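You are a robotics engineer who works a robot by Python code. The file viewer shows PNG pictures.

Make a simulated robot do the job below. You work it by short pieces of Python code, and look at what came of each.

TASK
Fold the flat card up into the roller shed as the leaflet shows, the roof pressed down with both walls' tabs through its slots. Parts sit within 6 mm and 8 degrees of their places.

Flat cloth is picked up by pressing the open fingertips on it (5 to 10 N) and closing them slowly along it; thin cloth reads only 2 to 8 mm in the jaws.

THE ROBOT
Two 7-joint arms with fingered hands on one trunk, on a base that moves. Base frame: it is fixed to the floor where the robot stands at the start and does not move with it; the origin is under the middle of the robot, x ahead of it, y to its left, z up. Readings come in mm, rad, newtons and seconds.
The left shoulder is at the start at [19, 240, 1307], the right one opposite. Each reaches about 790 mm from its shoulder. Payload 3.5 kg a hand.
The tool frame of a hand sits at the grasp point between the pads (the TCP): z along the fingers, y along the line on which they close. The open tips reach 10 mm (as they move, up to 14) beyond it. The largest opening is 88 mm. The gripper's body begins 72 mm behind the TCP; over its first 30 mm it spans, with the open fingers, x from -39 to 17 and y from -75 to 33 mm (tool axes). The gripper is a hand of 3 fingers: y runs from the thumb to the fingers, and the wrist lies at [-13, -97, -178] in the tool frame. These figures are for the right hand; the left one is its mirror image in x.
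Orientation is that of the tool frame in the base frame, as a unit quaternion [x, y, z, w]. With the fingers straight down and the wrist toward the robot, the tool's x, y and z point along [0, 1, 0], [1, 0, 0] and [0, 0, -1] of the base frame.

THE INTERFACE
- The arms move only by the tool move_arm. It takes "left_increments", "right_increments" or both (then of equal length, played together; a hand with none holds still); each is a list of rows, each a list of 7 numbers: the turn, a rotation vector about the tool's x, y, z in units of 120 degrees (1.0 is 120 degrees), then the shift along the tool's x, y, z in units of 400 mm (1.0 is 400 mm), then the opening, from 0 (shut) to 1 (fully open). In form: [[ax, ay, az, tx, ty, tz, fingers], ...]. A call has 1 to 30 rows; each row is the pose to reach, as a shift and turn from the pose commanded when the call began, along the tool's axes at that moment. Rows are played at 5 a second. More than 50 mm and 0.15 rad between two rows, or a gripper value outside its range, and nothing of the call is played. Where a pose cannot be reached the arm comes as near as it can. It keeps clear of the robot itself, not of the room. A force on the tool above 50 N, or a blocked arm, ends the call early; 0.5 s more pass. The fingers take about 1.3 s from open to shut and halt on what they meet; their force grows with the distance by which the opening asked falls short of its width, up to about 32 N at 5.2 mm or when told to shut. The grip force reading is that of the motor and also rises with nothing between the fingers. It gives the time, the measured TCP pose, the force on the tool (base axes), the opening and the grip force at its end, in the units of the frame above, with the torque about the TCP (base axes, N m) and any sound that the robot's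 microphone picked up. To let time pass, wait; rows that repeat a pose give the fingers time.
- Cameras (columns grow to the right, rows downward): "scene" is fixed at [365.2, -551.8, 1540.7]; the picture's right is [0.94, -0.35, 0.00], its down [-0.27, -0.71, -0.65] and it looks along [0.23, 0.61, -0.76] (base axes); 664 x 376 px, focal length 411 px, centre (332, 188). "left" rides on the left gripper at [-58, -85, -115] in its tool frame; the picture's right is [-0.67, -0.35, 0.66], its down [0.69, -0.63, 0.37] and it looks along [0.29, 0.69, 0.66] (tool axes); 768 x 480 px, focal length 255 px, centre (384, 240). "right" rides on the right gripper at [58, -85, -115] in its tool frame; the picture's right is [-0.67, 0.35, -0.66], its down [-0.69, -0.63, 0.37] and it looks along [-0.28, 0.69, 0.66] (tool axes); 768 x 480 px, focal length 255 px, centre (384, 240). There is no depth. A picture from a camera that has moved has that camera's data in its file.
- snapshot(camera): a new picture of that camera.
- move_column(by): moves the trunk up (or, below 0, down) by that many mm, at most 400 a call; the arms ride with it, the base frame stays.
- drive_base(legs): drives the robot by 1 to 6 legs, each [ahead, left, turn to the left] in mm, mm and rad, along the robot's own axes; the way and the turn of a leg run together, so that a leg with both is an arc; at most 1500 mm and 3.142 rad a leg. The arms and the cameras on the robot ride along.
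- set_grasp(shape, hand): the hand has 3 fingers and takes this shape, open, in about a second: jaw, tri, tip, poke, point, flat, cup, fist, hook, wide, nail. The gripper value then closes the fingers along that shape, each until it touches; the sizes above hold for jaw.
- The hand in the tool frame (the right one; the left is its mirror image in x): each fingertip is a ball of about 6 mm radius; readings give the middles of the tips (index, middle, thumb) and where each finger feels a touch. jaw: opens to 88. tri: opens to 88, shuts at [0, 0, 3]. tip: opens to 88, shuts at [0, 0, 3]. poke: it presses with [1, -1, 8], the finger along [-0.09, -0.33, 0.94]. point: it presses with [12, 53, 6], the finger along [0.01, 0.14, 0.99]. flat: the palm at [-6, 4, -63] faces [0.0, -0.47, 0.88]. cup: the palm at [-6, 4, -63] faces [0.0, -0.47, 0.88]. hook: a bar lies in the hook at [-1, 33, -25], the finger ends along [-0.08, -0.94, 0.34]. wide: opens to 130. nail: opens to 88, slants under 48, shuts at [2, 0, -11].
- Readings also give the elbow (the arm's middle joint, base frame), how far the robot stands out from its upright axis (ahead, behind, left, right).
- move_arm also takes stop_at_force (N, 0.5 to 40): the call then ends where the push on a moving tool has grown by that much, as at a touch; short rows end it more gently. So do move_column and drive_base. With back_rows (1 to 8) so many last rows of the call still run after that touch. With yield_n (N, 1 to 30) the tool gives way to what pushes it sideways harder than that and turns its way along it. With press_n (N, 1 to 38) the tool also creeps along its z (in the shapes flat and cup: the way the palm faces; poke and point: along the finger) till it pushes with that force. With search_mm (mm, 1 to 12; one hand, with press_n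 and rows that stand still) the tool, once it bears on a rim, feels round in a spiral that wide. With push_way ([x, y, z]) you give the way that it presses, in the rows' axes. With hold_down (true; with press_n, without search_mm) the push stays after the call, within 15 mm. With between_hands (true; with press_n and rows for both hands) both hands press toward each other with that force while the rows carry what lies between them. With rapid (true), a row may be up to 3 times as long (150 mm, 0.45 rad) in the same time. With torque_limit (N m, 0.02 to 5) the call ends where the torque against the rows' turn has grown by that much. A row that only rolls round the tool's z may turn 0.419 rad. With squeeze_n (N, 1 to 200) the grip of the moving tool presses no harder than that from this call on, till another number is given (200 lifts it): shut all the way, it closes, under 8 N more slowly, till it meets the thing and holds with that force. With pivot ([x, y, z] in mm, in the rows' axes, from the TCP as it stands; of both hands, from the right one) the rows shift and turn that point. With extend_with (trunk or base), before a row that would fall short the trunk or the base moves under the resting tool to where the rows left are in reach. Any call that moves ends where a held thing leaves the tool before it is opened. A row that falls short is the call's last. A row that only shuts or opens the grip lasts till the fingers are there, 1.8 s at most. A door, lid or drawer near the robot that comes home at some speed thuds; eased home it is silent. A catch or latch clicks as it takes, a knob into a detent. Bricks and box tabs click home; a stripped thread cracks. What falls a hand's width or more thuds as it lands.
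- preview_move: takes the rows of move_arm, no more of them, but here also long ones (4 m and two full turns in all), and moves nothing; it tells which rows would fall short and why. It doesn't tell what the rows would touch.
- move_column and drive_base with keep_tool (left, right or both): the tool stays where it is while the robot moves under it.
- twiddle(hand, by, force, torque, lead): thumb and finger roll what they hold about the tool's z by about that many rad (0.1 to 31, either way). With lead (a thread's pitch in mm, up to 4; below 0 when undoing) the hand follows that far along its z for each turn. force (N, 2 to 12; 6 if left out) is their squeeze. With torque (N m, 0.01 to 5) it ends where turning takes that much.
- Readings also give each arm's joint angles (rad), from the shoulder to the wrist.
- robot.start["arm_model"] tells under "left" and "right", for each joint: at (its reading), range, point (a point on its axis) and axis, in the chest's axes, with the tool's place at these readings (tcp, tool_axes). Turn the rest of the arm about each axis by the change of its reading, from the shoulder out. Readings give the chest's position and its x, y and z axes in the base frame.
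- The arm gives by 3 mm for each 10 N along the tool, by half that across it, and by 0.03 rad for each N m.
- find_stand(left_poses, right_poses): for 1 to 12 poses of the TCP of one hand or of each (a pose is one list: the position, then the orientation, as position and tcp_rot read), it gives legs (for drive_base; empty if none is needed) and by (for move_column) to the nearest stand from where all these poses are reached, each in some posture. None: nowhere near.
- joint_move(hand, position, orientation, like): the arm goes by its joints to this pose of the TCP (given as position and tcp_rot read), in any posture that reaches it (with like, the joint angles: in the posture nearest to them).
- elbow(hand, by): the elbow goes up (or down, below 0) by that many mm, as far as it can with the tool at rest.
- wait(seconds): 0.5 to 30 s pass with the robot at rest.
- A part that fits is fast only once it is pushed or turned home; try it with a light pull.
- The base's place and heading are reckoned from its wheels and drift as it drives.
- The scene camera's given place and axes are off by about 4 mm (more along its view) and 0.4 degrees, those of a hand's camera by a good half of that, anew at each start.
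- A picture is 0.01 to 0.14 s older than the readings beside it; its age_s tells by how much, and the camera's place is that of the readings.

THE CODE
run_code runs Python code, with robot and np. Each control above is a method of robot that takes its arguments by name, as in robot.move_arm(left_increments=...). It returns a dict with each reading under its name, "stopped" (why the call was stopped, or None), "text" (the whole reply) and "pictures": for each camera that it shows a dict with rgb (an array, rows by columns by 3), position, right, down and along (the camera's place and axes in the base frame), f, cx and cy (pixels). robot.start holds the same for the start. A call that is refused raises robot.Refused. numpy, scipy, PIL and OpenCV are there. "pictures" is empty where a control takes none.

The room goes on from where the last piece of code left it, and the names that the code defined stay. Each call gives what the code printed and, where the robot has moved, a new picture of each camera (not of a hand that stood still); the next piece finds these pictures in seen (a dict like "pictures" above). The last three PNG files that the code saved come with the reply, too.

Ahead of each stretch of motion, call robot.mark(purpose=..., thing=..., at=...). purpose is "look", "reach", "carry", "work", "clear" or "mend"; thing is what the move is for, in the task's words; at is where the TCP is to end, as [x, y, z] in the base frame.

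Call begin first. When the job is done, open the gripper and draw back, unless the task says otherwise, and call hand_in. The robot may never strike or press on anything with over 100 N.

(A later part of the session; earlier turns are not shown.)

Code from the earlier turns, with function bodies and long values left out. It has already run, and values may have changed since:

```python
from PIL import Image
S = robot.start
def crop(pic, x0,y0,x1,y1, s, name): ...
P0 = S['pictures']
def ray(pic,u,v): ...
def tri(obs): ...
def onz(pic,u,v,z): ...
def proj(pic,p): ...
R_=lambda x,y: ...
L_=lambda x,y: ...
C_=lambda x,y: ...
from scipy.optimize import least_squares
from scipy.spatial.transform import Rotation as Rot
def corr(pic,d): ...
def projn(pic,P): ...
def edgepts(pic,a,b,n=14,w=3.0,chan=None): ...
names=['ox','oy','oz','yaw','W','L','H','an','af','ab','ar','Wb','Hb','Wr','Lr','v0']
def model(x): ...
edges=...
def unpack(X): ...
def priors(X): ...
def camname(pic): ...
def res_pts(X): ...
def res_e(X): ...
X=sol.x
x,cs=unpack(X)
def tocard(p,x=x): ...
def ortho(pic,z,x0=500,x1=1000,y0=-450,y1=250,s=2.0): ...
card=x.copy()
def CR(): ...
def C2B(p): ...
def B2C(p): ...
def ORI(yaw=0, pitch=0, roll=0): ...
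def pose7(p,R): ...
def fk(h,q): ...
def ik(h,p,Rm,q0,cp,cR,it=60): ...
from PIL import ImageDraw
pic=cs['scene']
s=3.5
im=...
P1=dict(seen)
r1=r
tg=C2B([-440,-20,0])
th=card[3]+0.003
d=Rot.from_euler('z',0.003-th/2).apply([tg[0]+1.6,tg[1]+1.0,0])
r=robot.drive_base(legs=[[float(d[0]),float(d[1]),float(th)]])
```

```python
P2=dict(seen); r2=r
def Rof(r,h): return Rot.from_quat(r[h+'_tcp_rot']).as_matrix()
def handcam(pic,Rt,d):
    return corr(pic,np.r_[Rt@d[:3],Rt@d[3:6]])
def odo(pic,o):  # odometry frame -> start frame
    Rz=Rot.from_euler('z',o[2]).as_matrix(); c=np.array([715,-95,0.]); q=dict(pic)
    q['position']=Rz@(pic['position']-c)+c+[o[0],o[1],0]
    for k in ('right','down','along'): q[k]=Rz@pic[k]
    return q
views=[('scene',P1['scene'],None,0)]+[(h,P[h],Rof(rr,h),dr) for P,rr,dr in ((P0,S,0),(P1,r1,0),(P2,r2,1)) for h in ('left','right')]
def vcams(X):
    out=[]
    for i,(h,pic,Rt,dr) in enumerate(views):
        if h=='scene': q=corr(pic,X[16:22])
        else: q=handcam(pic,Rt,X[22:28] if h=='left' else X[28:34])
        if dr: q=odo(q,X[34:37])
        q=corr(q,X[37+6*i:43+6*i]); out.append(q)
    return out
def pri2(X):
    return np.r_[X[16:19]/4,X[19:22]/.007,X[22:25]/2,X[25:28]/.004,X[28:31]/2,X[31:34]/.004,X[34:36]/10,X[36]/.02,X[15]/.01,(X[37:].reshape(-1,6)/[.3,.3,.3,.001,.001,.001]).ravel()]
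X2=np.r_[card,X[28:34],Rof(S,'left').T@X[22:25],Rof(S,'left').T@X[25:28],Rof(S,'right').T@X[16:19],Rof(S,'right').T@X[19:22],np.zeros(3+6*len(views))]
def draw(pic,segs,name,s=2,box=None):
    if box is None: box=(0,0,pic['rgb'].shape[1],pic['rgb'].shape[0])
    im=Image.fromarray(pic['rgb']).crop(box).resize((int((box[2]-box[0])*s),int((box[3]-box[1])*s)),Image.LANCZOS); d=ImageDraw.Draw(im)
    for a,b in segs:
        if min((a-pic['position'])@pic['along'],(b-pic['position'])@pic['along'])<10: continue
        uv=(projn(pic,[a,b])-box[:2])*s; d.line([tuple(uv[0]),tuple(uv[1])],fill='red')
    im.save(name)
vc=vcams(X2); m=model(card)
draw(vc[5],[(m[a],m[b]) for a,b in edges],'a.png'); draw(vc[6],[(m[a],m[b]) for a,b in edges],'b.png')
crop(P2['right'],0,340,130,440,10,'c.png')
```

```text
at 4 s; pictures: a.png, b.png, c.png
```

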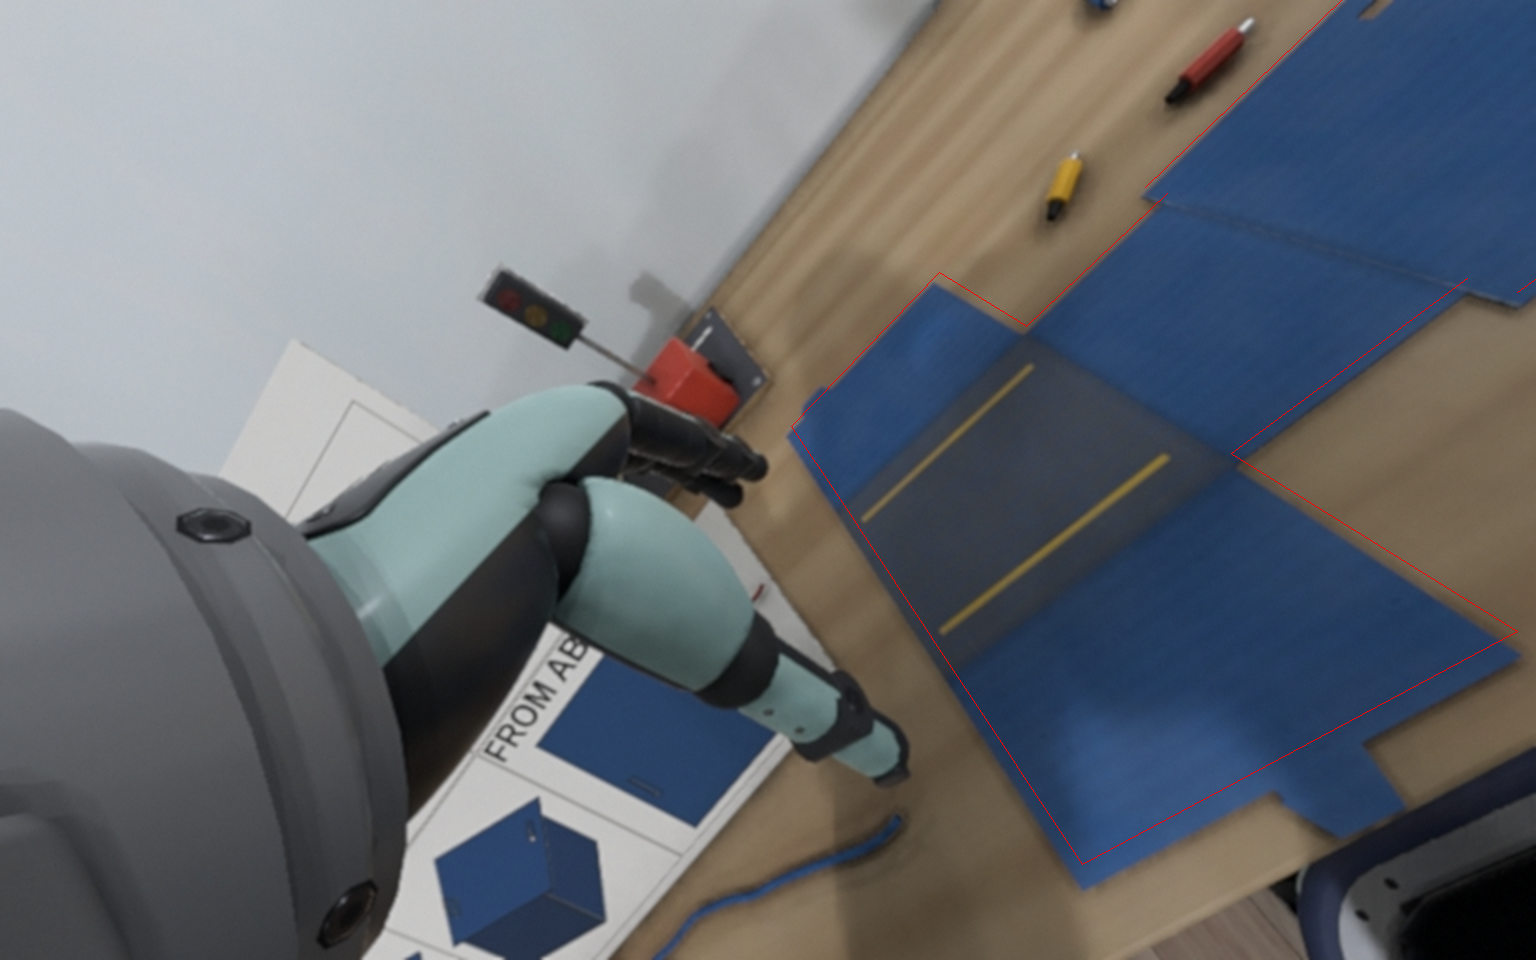

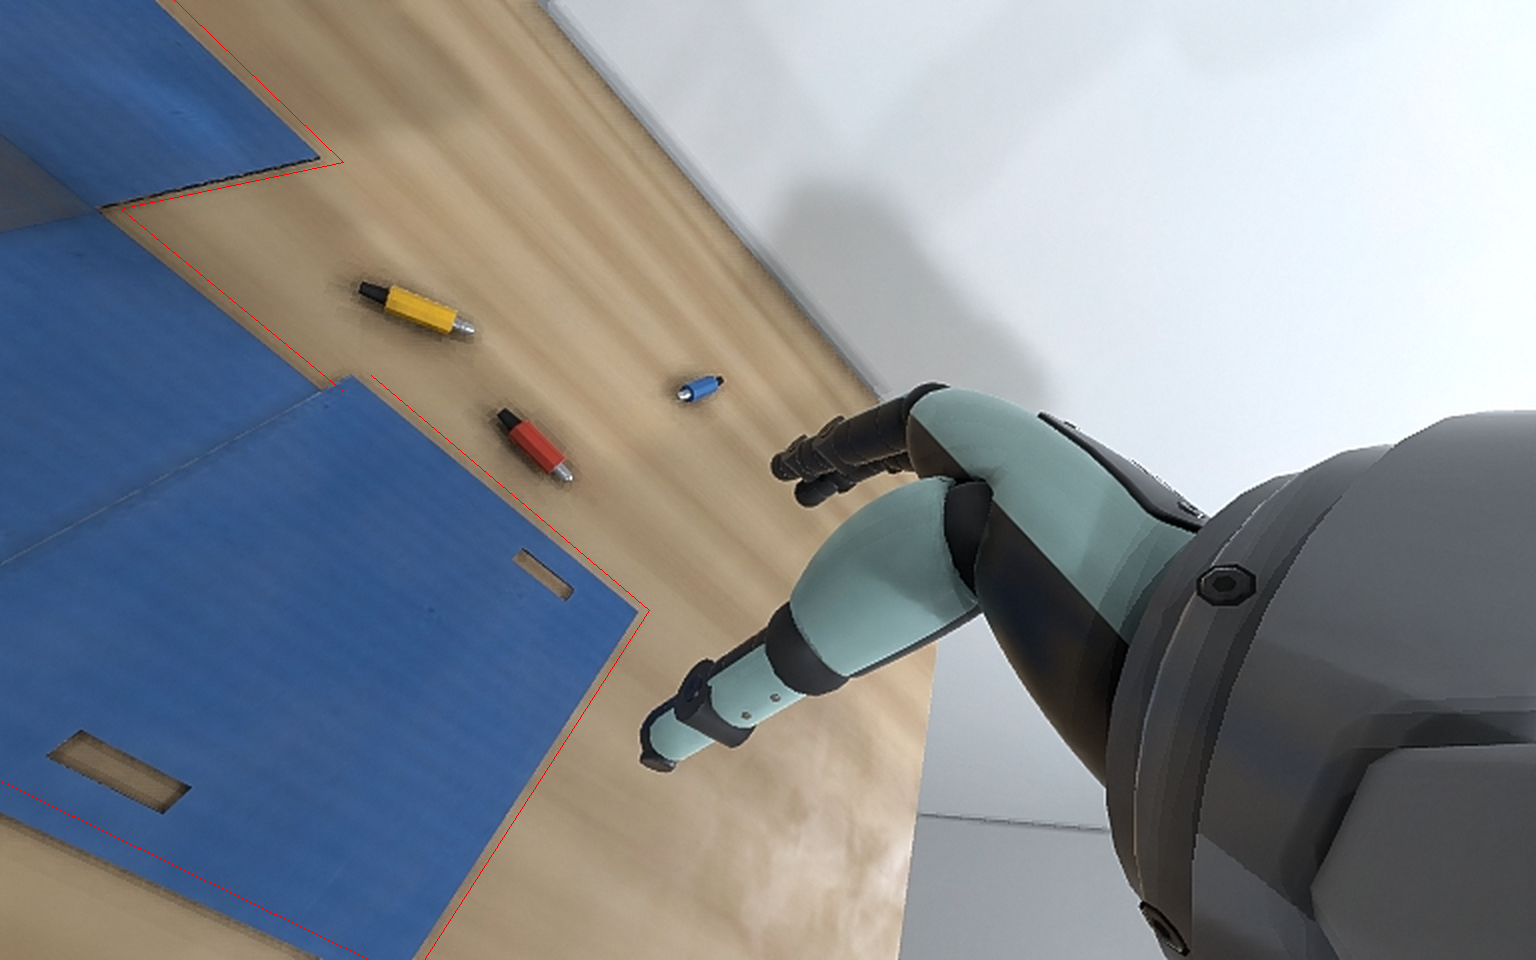

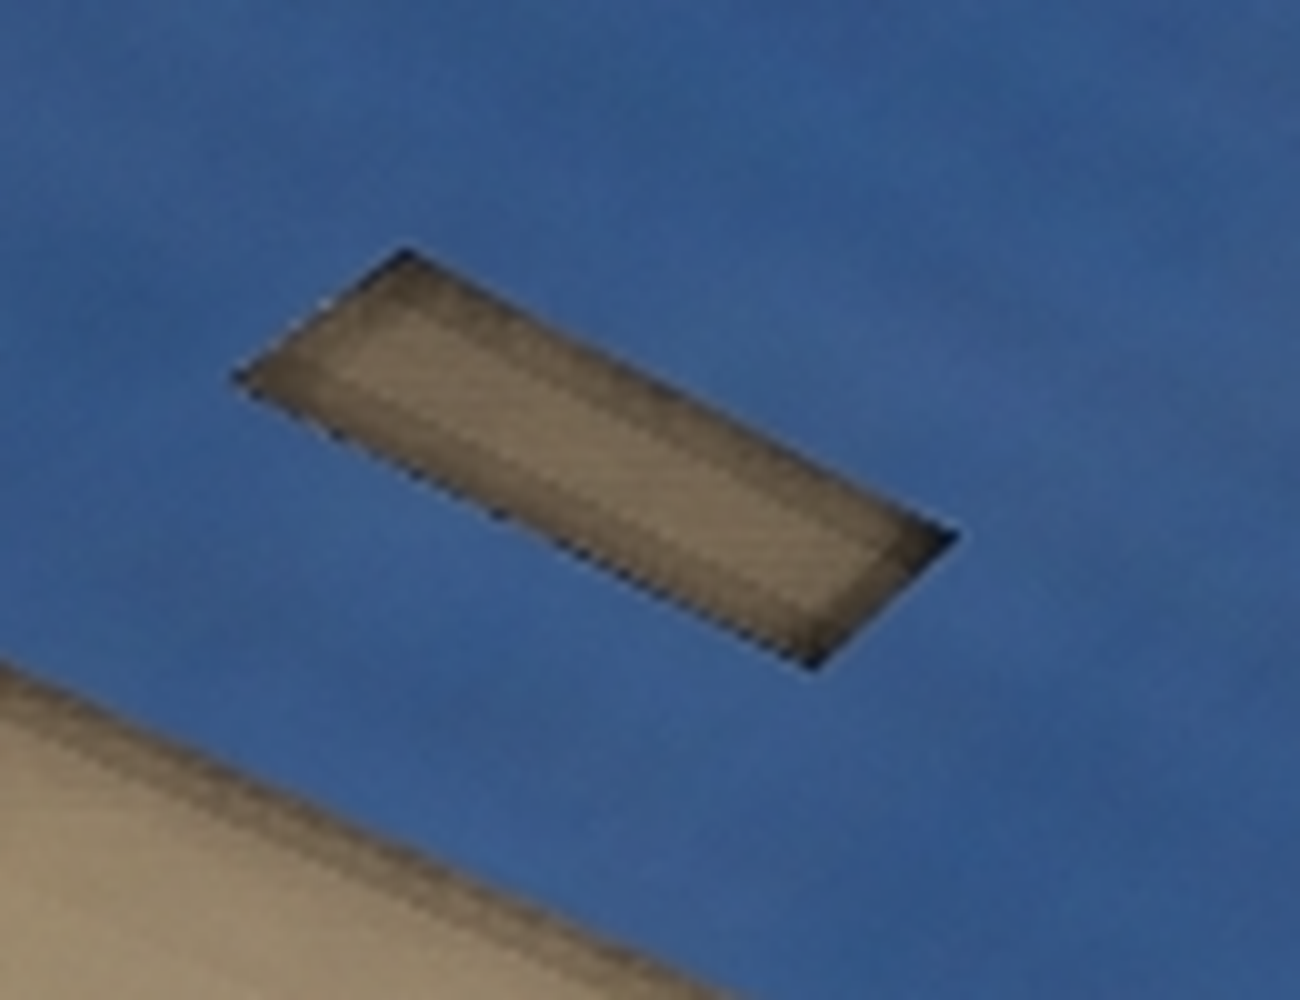

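```python
man={5:{'farwall_back':(935,283),'farwall_front':(787,436),'floor_near_back':(1238,467),'nearwall_back':(1522,655),'nearwall_front':(1084,891),'roof_far_hinge':(1143,196),'roof_near_hinge':(1517,305)},
     6:{'farwall_back':(320,157),'floor_far_back':(102,208),'roof_far_hinge':(352,375),'roof_far_end':(639,612)}}
def rman(X):
    vc=vcams(X);m=model(X[:16]);return np.concatenate([projn(vc[i],m[k])[0]-np.array(uv)/2 for i in man for k,uv in man[i].items()])
def setx(o): Y=X2.copy();Y[34:37]=o;return Y
X2=setx(least_squares(lambda o:rman(setx(o)),np.zeros(3)).x);print(X2[34:37],np.abs(rman(X2)).max())
cen={'near':['nearwall_front','floor_near_back'],'far':['farwall_front','floor_far_back']}
def outn(m,a,b):
    ks={0:'near',1:'near',2:'near',3:'far',4:'far',5:'far'}; i=edges.index((a,b))
    c=(m[cen[ks[i]][0]]+m[cen[ks[i]][1]])/2 if i<6 else ((m['floor_near_front']+m['floor_far_back'])/2 if i==6 else ((m['back_near0']+m['back_far1'])/2 if i<9 else (m['roof_near_end']+m['roof_far_hinge'])/2))
    n=np.cross(m[b]-m[a],[0,0,1]);n/=np.linalg.norm(n);return n if n@(m[a]-c)>0 else -n
for it in range(2):
    vc=vcams(X2);m=model(X2[:16]);E=[]
    for i,pic in enumerate(vc):
        for a,b in edges:
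            if min((m[a]-pic['position'])@pic['along'],(m[b]-pic['position'])@pic['along'])<20: continue
            A,B=projn(pic,[m[a],m[b]]); e=edgepts(pic,A,B,n=24,w=4.0)
            if len(e)>3:E.append((i,a,b,e,outn(m,a,b)@(pic['position']-m[a])>0))
    def rE(Z):
        X=Z[:-1];vc=vcams(X);m=model(X[:16]);r=[]
        for i,a,b,e,vis in E:
            dz=np.array([0,0,-Z[-1]*0.5*vis]);A,B=projn(vc[i],[m[a]+dz,m[b]+dz]);t=(B-A)/np.linalg.norm(B-A)
            r.append(((e-A)@[-t[1],t[0]])/0.4)
        return np.concatenate(r+[pri2(X),rman(X)/1.0])
    sol=least_squares(rE,np.r_[X2,1.5],loss='cauchy');X2=sol.x[:-1]
sd=np.sqrt(np.diag(np.linalg.inv(sol.jac.T@sol.jac)))
for n,v,s_ in zip(names,X2,sd):print(n,round(v,4),round(s_,4))
print('t',sol.x[-1],sd[-1]);print(np.round(X2[16:34].reshape(3,6)*[1,1,1,1e3,1e3,1e3],1),X2[34:37]*[1,1,1e3],sd[16:37],np.median(np.abs(sol.fun))*.4)
vc=vcams(X2); m=model(X2[:16])
draw(vc[5],[(m[a],m[b]) for a,b in edges],'a.png',s=3.5,box=(380,0,768,480)); draw(vc[6],[(m[a],m[b]) for a,b in edges],'b.png',s=3.5,box=(0,0,388,480))
for p in [(40.6,24.7),(96.2,53.5),(81.5,67.2),(23.0,37.8)]: print(tocard(onz(vc[6],p[0],340+p[1],X2[2]),X2))
for p in [(526,547),(574,594),(564,603),(512,560)]: print(tocard(onz(vc[6],p[0]/2,p[1]/2,X2[2]),X2))
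```

```text
[ 4.96 -3.73 -0.  ] 3.382951370351009
ox 712.3808 3.3545
oy -95.67 3.0214
oz 763.2839 3.8718
yaw 0.125 0.0028
W 124.8494 1.2204
L 146.5955 0.7019
H 81.9009 0.6715
an -0.0039 0.0028
af 0.0007 0.0025
ab 0.0025 0.0024
ar 0.0018 0.0031
Wb 119.4412 0.6234
Hb 88.2899 0.7116
Wr 145.2072 0.7275
Lr 161.0116 0.963
v0 0.0 0.01
t 0.3716554989395809 0.6538120857138108
[[ 0.5  0.3 -0.2 -7.7 -6.7  5.7]
 [-2.3  1.2  1.4 -1.7 -2.   0.9]
 [ 1.2 -2.  -2.5  1.1 -3.8 -0. ]] [ 3.37 -2.18 -6.93] [2.92 2.97 3.21 0.   0.   0.   3.33 2.73 3.21 0.   0.   0.   2.79 2.72 3.23 0.   0.   0.   1.7  1.25 0.  ] 0.061006038168085835
[ -53.68 -134.61    0.  ]
[ -53.64 -165.14    0.  ]
[ -60.95 -165.18    0.  ]
[ -60.82 -134.53    0.  ]
[  62.41 -187.1     0.  ]
[  59.35 -217.87    0.  ]
[  53.19 -216.79    0.  ]
[  53.86 -186.55    0.  ]
at 4 s; pictures: a.png, b.png
```

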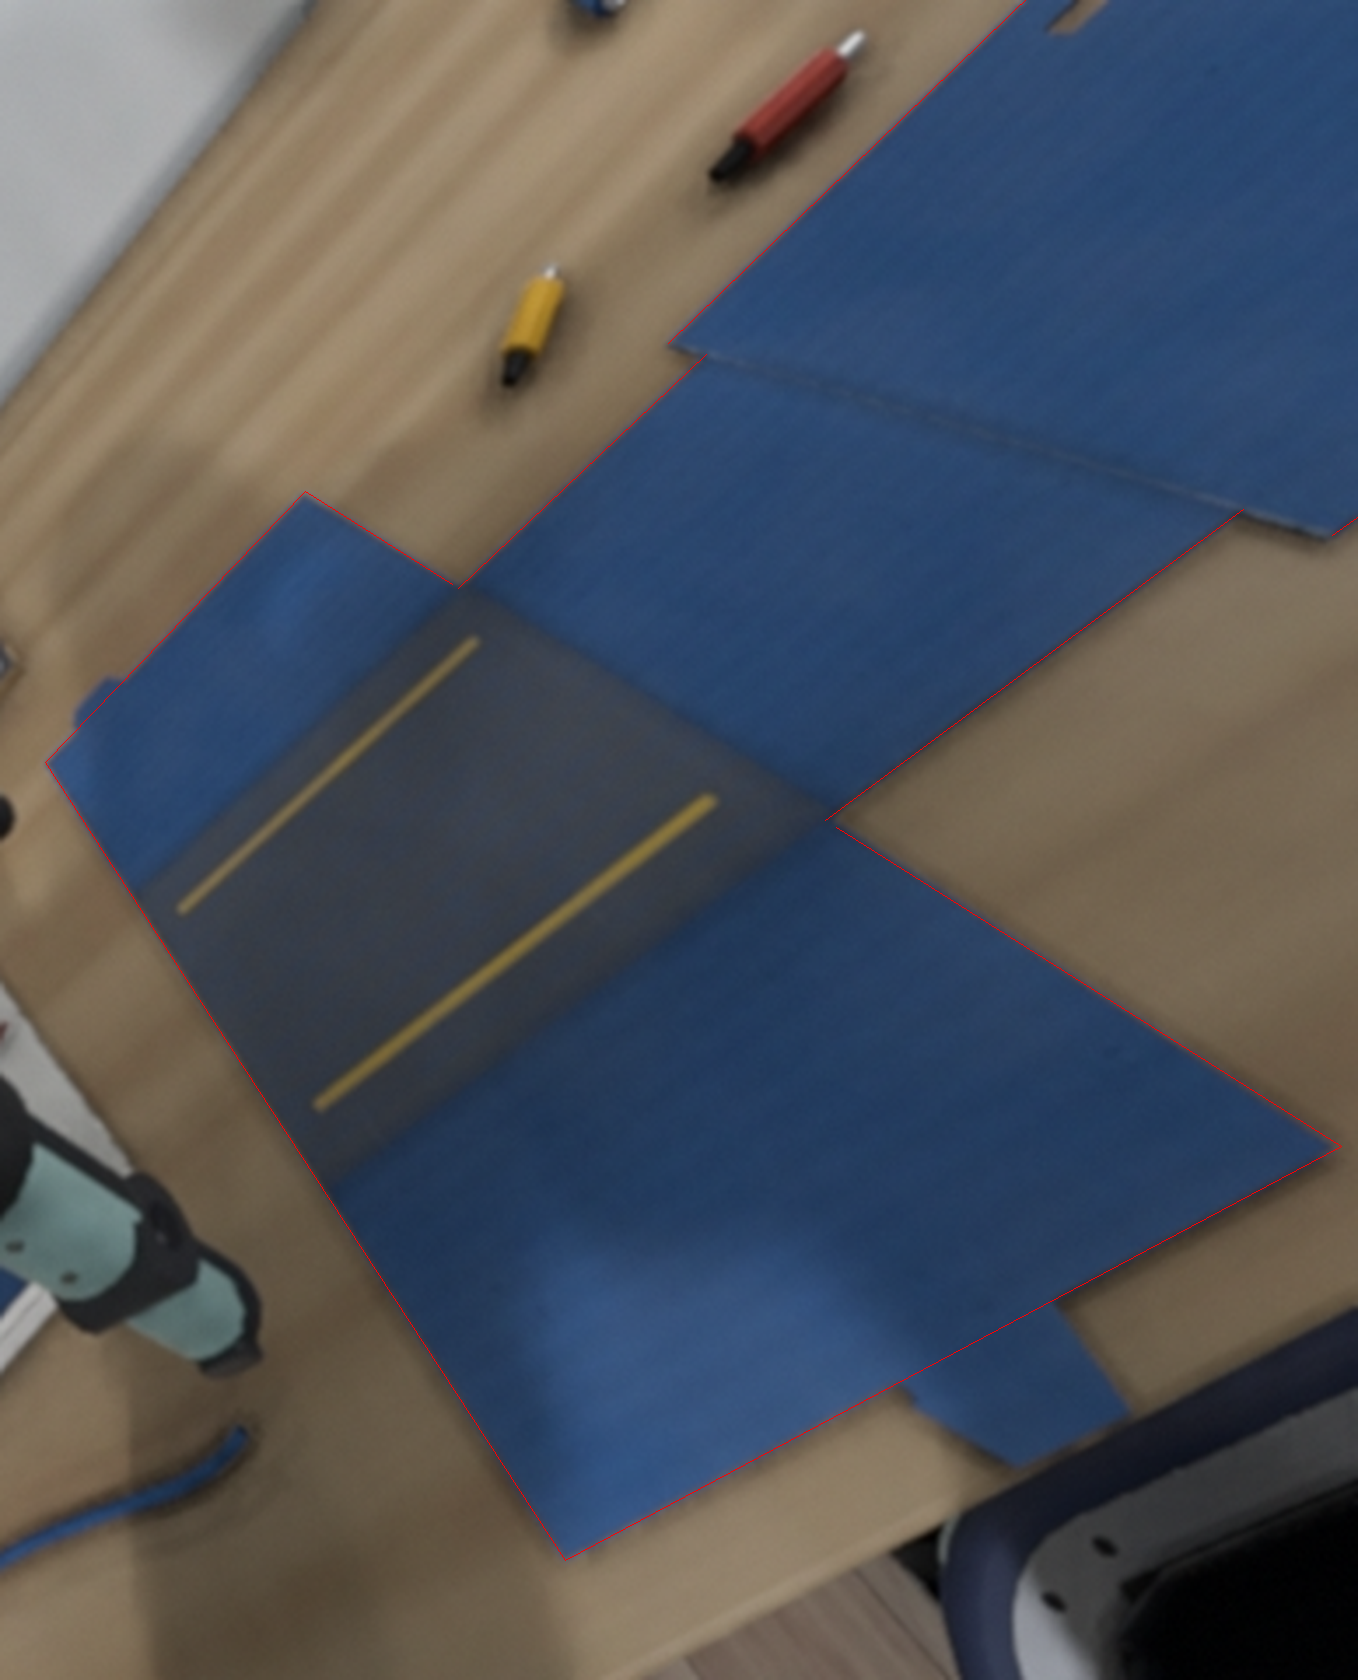

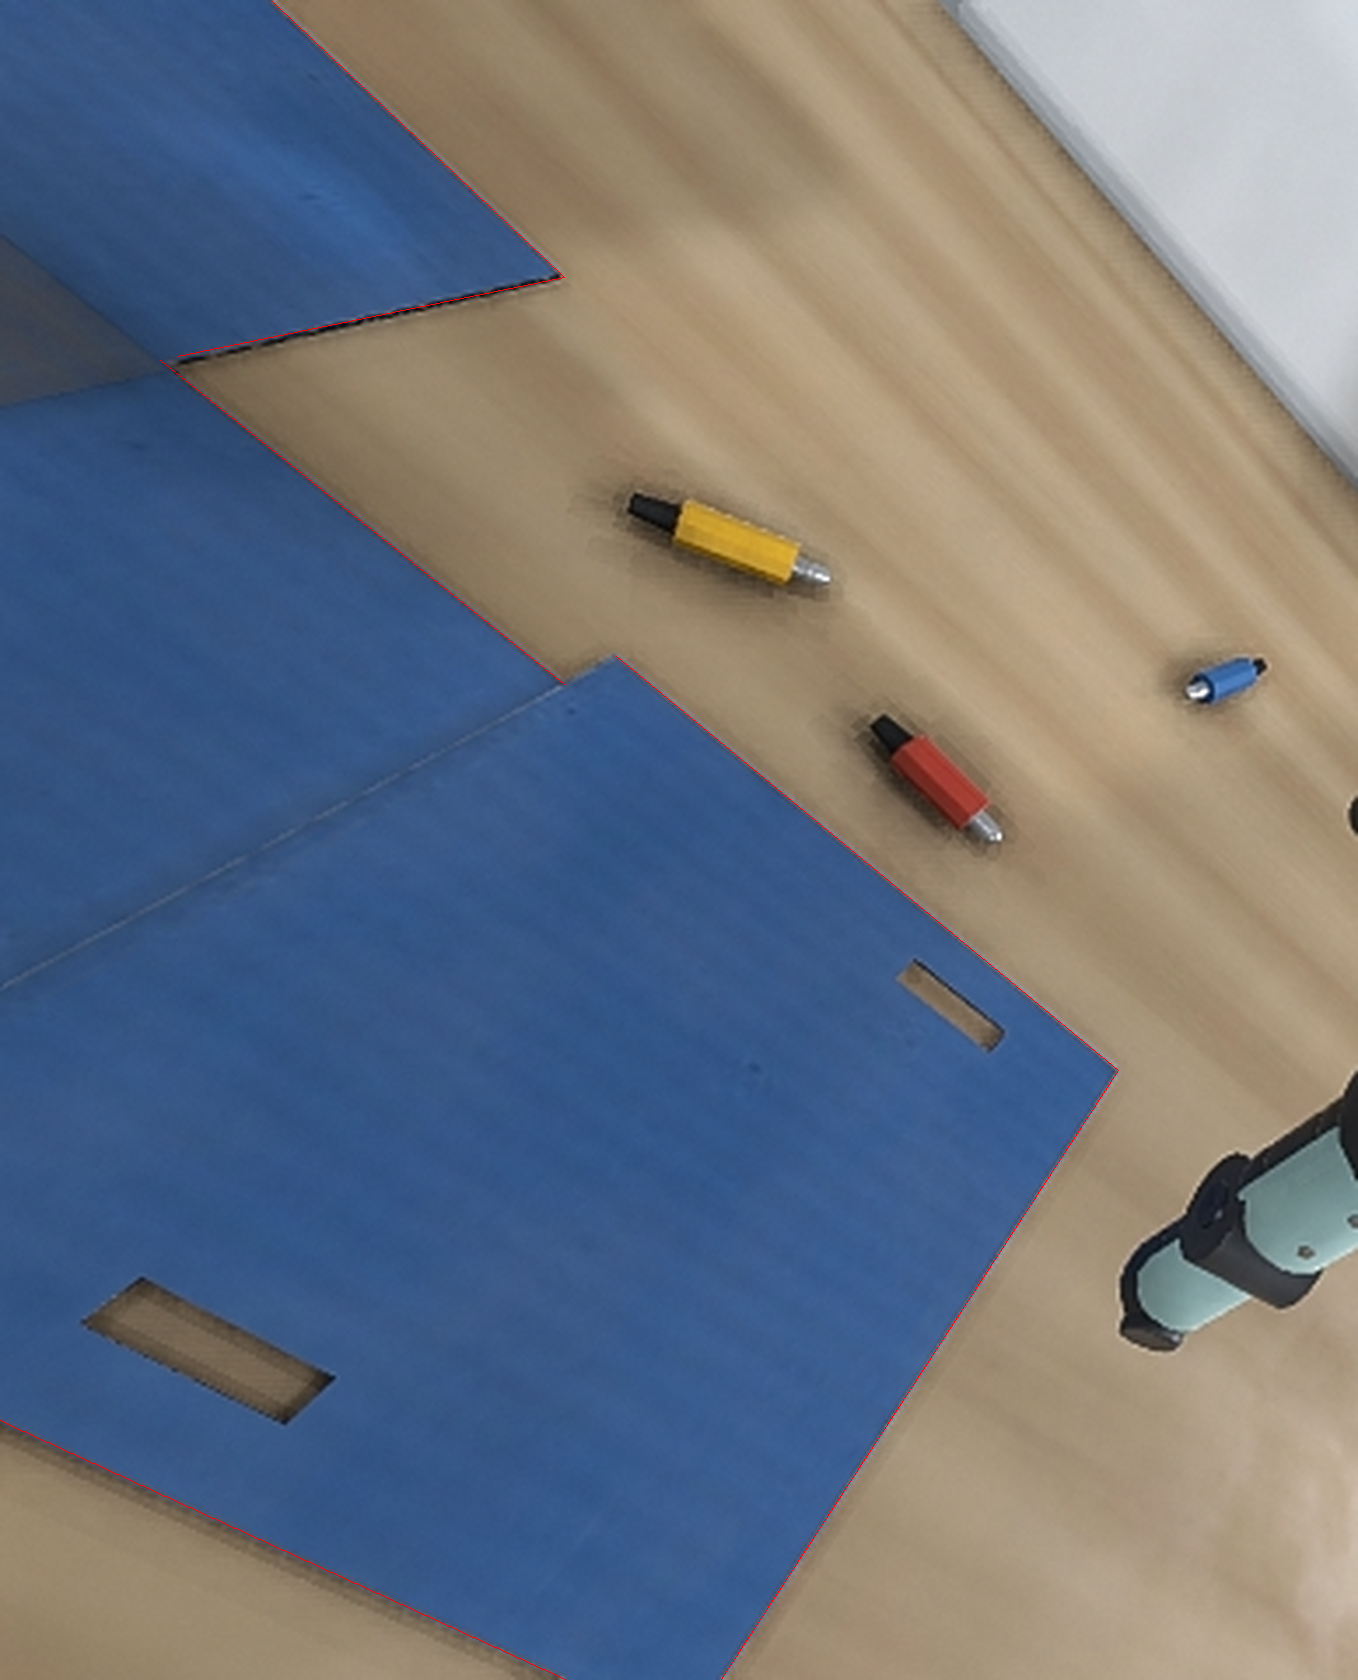

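```python
c_=np.array([715,-95,0.]); Rz=Rot.from_euler('z',X2[36]).as_matrix()
card=X2[:16].copy(); card[:3]=Rz.T@(X2[:3]-[X2[34],X2[35],0]-c_)+c_; card[3]=X2[3]-X2[36]; card[2]=762; card[4]=119.4; card[6]=84.6; card[7:11]=0
print(card[:4])
HC={'left':X2[22:28].copy(),'right':X2[28:34].copy()}
cur=r; GR={'left':1.0,'right':1.0}; LOG=[]
def pose(h,r=None):
    r=r or cur; return np.array(r[h+'_position'],float),Rof(r,h)
def tips(h,r=None):
    r=r or cur; p,Rm=pose(h,r); t=r[h+'_fingertips']
    return np.array([B2C(p+Rm@np.array(a[:3],float)) for a in t])
def cam(name,pics=None,r=None):
    pics=pics or seen; pic=pics[name]
    if name=='scene':
        q=corr(pic,X2[16:22]); q['position']=Rz.T@(q['position']-[X2[34],X2[35],0]-c_)+c_
        for k in ('right','down','along'): q[k]=Rz.T@q[k]
        return q
    return handcam(pic,Rof(r or cur,name),HC[name])
from scipy.interpolate import PchipInterpolator
def path(h,wps,n=None,step=40,rstep=0.125,ease=True):
    # wps: (card-frame position, R, opening 0..1); smooth path from the present pose
    p0,R0=pose(h); V=[np.r_[p0,0,0,0,GR[h]]]
    for p,Rm,g in wps: V.append(np.r_[C2B(p),Rot.from_matrix(R0.T@Rm).as_rotvec(),g])
    V=np.array(V); d=np.diff(V,axis=0)
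    L=np.maximum(np.maximum(np.linalg.norm(d[:,:3],axis=1)/step,np.linalg.norm(d[:,3:6],axis=1)/rstep),1e-3)
    s=np.r_[0,np.cumsum(L)]
    if n is None: n=int(np.ceil(s[-1]*(1.25 if ease else 1)))+(1 if ease else 0)
    t=np.arange(1,n+1)/n
    if ease: t=0.55*t+0.45*(3*t**2-2*t**3)
    W=PchipInterpolator(s,V)(t*s[-1])
    return [list(map(float,np.r_[w[3:6]/np.radians(120),R0.T@(w[:3]-p0)/400,np.clip(w[6],0,1)])) for w in W]
def both(lw,rw,**k):
    n=max(len(path('left',lw,**k)),len(path('right',rw,**k))); return path('left',lw,n=n,**k),path('right',rw,n=n,**k)
def show(r,hs=('left','right')):
    print('t',r['t'],'stopped:',r['stopped'],{k:r[k] for k in r if 'sound' in k or 'heard' in k})
    for h in hs:
        p,Rm=pose(h,r); print(h,'tcp',B2C(p),'F',CR().T@np.array(r[h+'_wrist_force']),'w',r[h+'_grip_width'],'gf',r[h+'_grip_force'],'tips',tips(h,r).round(1).tolist(),{k:r[k] for k in r if k.startswith(h) and 'touch' in k})
    known=('t:','left_position','left_tcp','left_wrist','left_grip','left_shape','left_fingertips','left_joint','left_elbow','right_position','right_tcp','right_wrist','right_grip','right_shape','right_fingertips','right_joint','right_elbow','trunk','robot x','stands','chest')
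    for l in r['text'].split('\n'):
        if not l.startswith(known): print('  |',l)
def mv(L=None,R=None,**k):
    global cur
    a={}
    if L: a['left_increments']=L; GR['left']=L[-1][6]
    if R: a['right_increments']=R; GR['right']=R[-1][6]
    cur=robot.move_arm(**a,**k); LOG.append(cur); show(cur,[h for h,v in(('left',L),('right',R)) if v]); return cur
def mark(pu,th,p): robot.mark(purpose=pu,thing=th,at=[round(float(v),1) for v in C2B(p)])
mark('reach','far side wall of the card',[132,45,28])
cur=robot.set_grasp(shape='nail',hand='left'); show(cur)
Lr,Rr=both([([60,80,90],ORI(0,6),0.6),([132,45,28],ORI(0,10),36/88)],[([15,-120,80],ORI(45,0),0.7),([0,-65,20],ORI(70,0),40/88)])
print(len(Lr)); print(robot.preview_move(left_increments=Lr,right_increments=Rr)['text'])
```

```text
[709.   -93.53 762.     0.13]
t 5.3 stopped: None {}
left tcp [-56.09 131.45 139.3 ] F [ 0.05 -0.41  0.6 ] w 88.5 gf 0.1 tips [[-7.3, 131.6, 137.5], [-59.5, 139.4, 177.2], [-105.3, 131.3, 138.7]] {}
right tcp [  46.02 -230.13  123.7 ] F [ 0.77 -0.3   0.  ] w 87.8 gf 0.0 tips [[95.0, -225.5, 121.7], [96.1, -239.2, 120.4], [-4.6, -229.9, 122.9]] {}
14
every row is in reach
left fingertips at the last pose, as now bent (base frame): [[881.0, -25.0, 781.0], [836.0, -23.0, 829.0], [784.0, -38.0, 799.0]]
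right fingertips at the last pose, as now bent (base frame): [[722.0, -109.0, 781.0], [736.0, -112.0, 780.0], [705.0, -207.0, 783.0]]
at 5 s; pictures: scene
```

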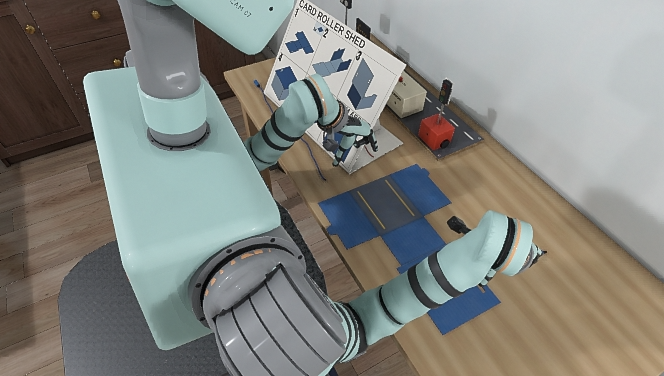

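```python
mark('reach','far side wall (left hand), card to hold down (right hand)',[132,45,28])
mv(Lr,Rr); print(cur['left_fingertips'],cur['right_fingertips'])
```

```text
t 9.2 stopped: None {}
left tcp [131.46  45.73  29.7 ] F [-0.01 -0.1   0.9 ] w 36.8 gf 0.0 tips [[157.1, 45.1, 36.7], [134.7, 51.9, 68.5], [108.0, 44.5, 46.1]] {}
right tcp [ -0.59 -65.26  20.4 ] F [-0.42 -0.15  0.  ] w 39.3 gf 0.0 tips [[3.6, -38.6, 16.3], [16.6, -43.5, 17.5], [-9.3, -89.4, 17.6]] {}
  | left joints allow a turn about the tool's z of: [1.571, -1.222]
  | right joints allow a turn about the tool's z of: [1.047, -1.745]
[[-0.7, 24.1, -11.3], [6.2, -3.4, -38.8], [-1.2, -25.9, -12.2]] [[5.1, 26.5, 4.0], [-8.8, 26.3, 2.8], [0.0, -25.7, 2.9]]
at 9 s; pictures: scene, right, left
```

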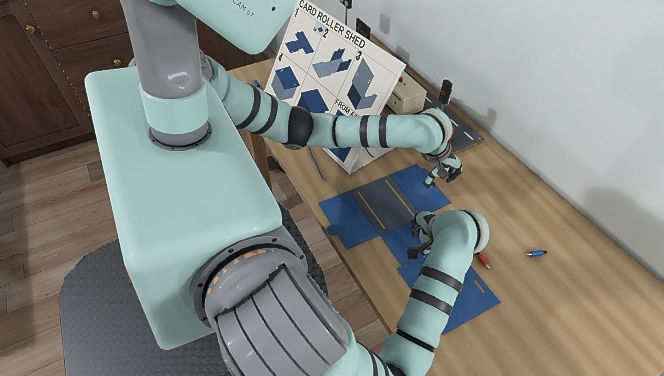

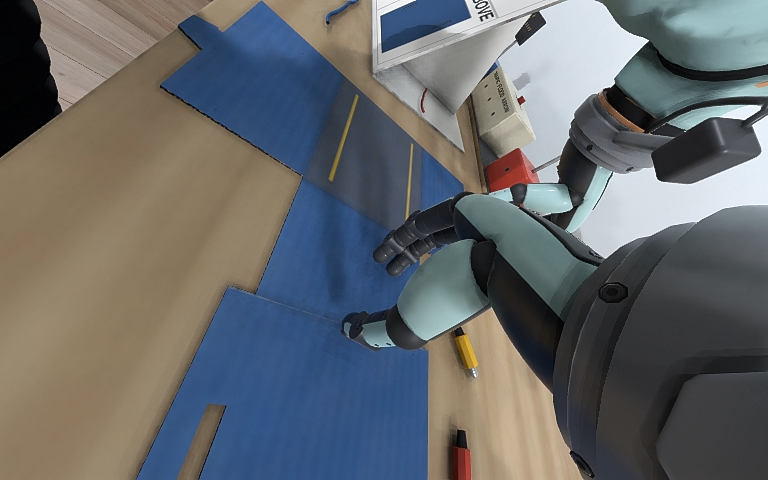

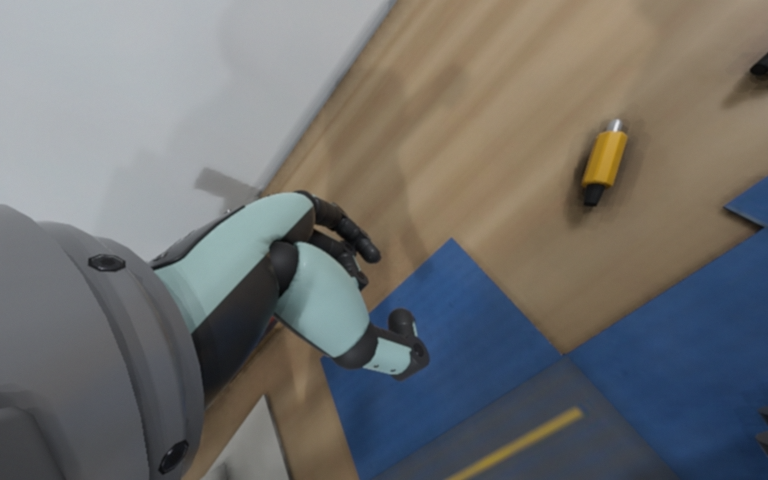

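```python
P3=dict(seen); r3=cur
crop(P3['left'],320,190,470,390,6,'a.png')
crop(P3['scene'],405,130,485,210,12,'b.png')
m=model(card); draw(cam('left'),[(m[a],m[b]) for a,b in edges],'c.png',s=2)
p,Rm=pose('left')
for t in cur['left_fingertips']: print((projn(cam('left'),p+Rm@np.array(t))[0]-[320,190])*6)
```

```text
[281.62 395.6 ]
[ 93.32 568.33]
[462.8  799.52]
at 9 s; pictures: a.png, b.png, c.png
```

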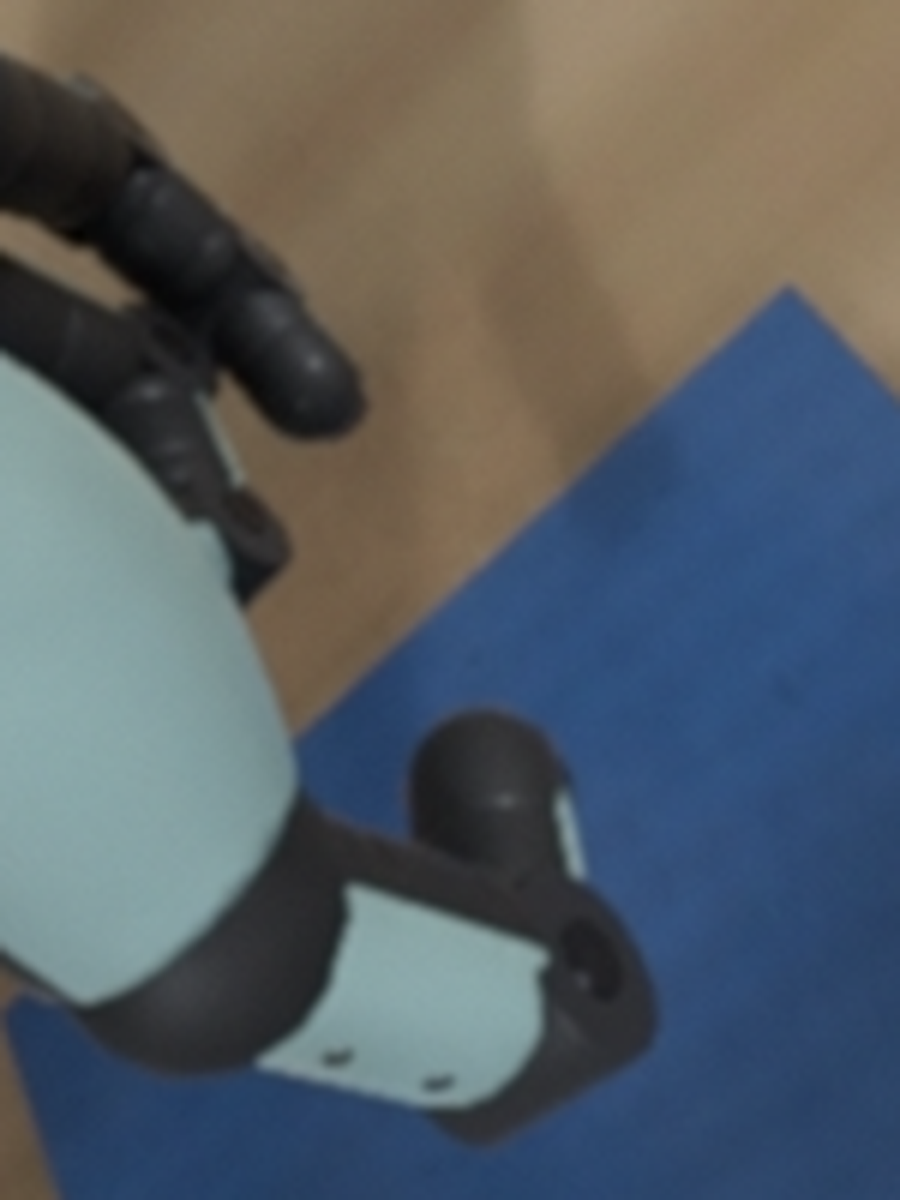

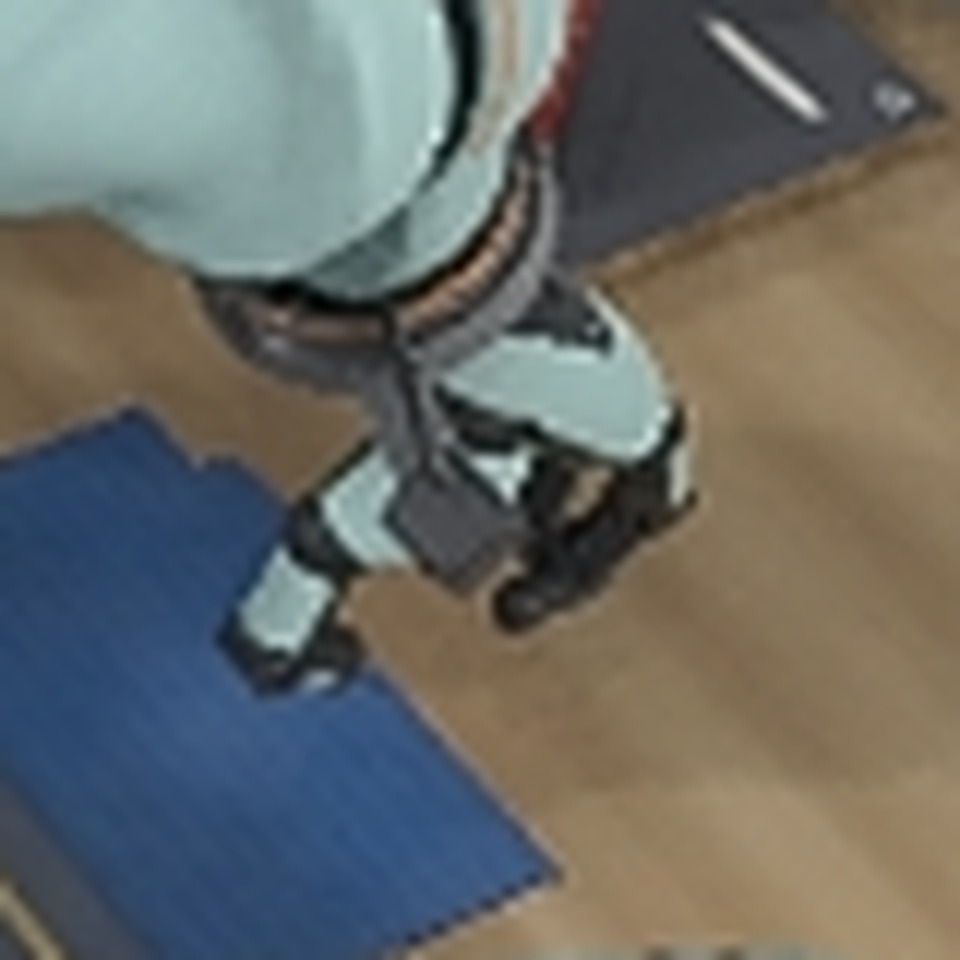

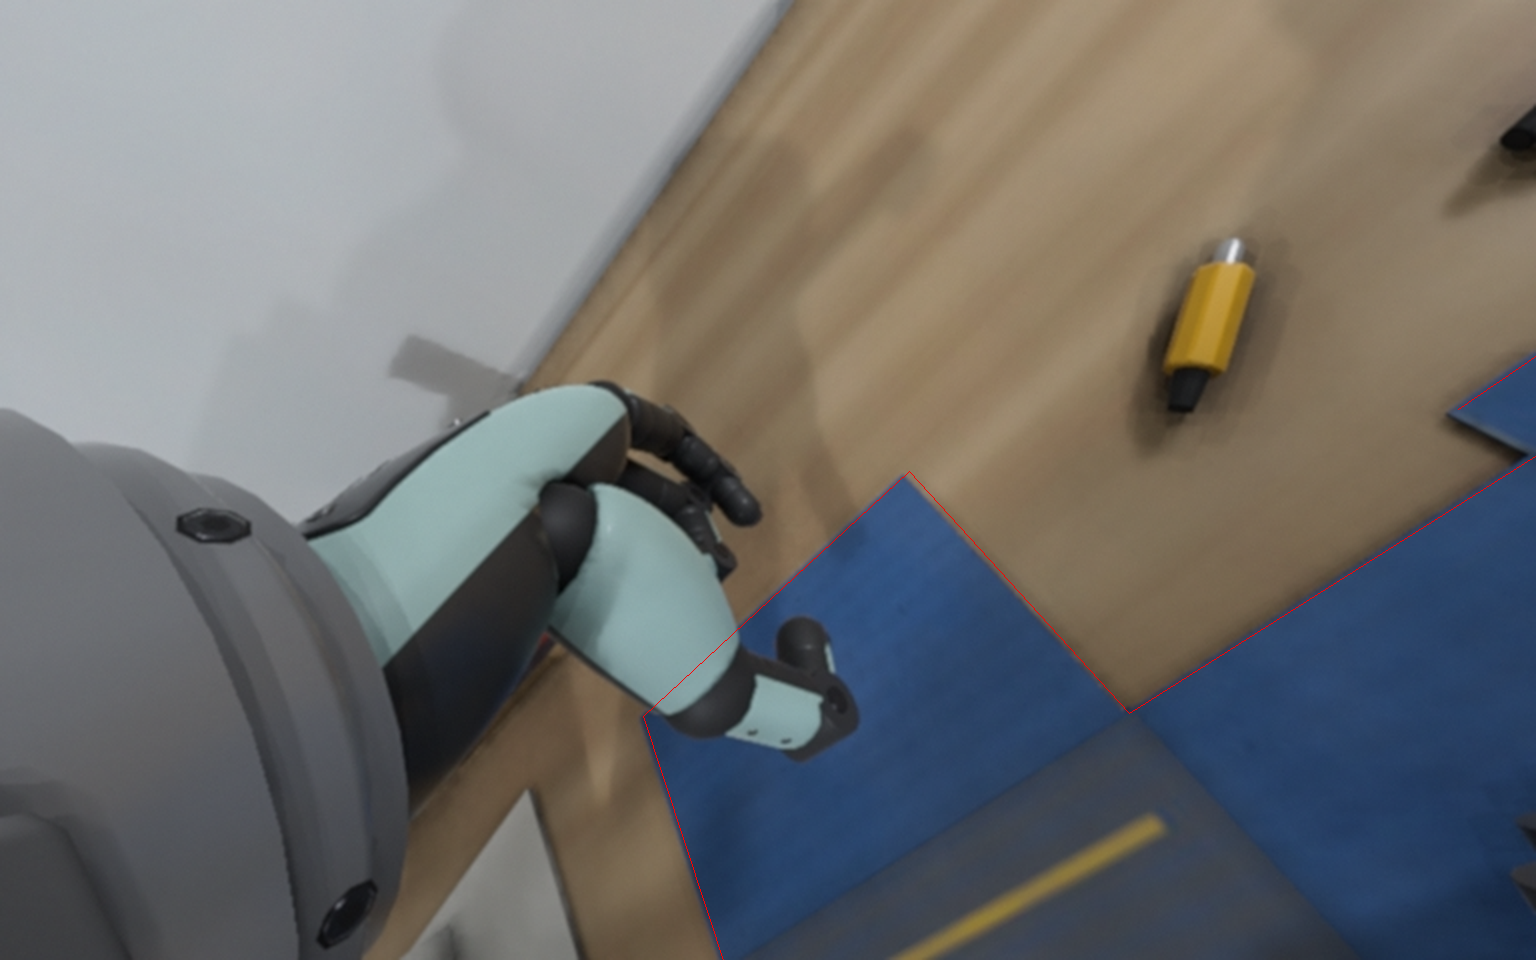

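```python
mark('work','hold the card down',[0,-65,9])
g=GR['right']
mv(R=[[0,0,0,0,0,3/400,g]]+[[0,0,0,0,0,5/400,g]]*7,press_n=8,hold_down=True); print(cur['right_fingertips'])
```

```text
t 11.1 stopped: None {}
right tcp [ -0.33 -65.6   10.  ] F [ 0.44 -0.46  7.5 ] w 40.4 gf 0.0 tips [[3.9, -40.2, 6.7], [16.8, -43.8, 7.2], [-9.0, -89.8, 7.1]] {'right_touch': [[7.7, 26.7, 9.3], [-7.8, 24.9, 9.8], [3.1, -30.6, 10.1]]}
  | left_mean force: [0.02, 0.03, -0.25]
  | right_mean force: [-0.59, 0.29, 6.58]
  | right_still pressing with: 8
  | right_touch: [[7.7, 26.7, 9.3], [-7.8, 24.9, 9.8], [3.1, -30.6, 10.1]]
  | right joints allow a turn about the tool's z of: [1.047, -1.745]
[[4.6, 25.3, 3.4], [-8.8, 26.3, 2.8], [0.0, -25.7, 2.9]]
at 11 s; pictures: scene, right
```

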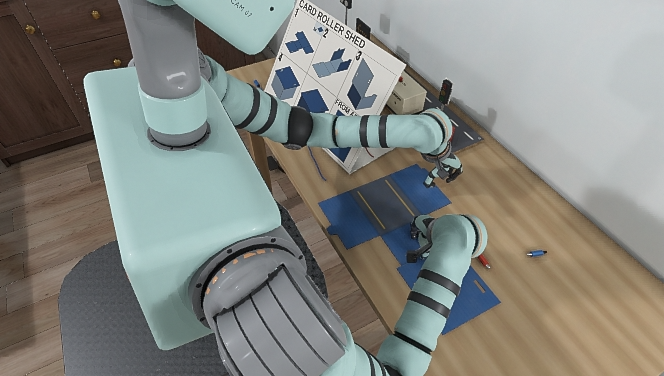

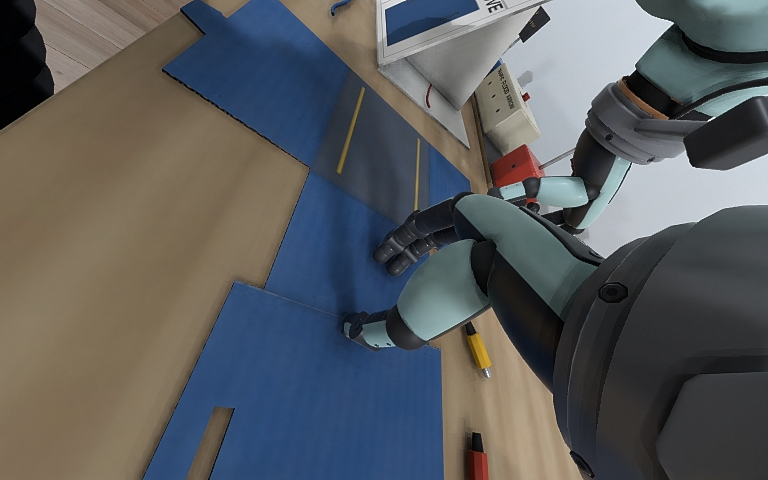

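```python
def way(h,v): return list(map(float,pose(h)[1].T@CR()@np.array(v,float)))
def touches(h):
    p,Rm=pose(h); t=cur.get(h+'_touch')
    return None if t is None else [None if a is None else B2C(p+Rm@np.array(a,float)).round(1).tolist() for a in t]
mark('reach','edge of the far side wall',[129,45,1])
rows=path('left',[([129,45,5],ORI(0,10),GR['left'])],step=12)
mv(L=rows+[rows[-1]]*5,press_n=2.5,push_way=way('left',[0,0,-1])); print(cur['left_fingertips'],touches('left'))
```

```text
t 13.2 stopped: None {}
left tcp [127.79  43.9   -3.  ] F [-0.28  0.14  0.3 ] w 36.8 gf 0.1 tips [[153.5, 43.2, 3.7], [131.5, 50.2, 35.7], [104.5, 42.7, 13.7]] {'left_touch': [[-3.7, 22.5, -5.7], None, None]}
  | left_mean force: [-0.05, -0.39, -0.22]
  | left_touch: [[-3.7, 22.5, -5.7], -, -]
  | right_mean force: [-0.84, 0.63, 8.16]
  | right_still pressing with: 8
  | right_touch: [[8.7, 27.0, 9.8], [-7.2, 25.0, 9.7], -]
  | left joints allow a turn about the tool's z of: [1.571, -1.222]
[[-0.7, 24.1, -11.3], [6.2, -3.4, -38.8], [-1.2, -25.9, -12.2]] [[151.0, 40.2, -1.5], None, None]
at 13 s; pictures: scene, left
```

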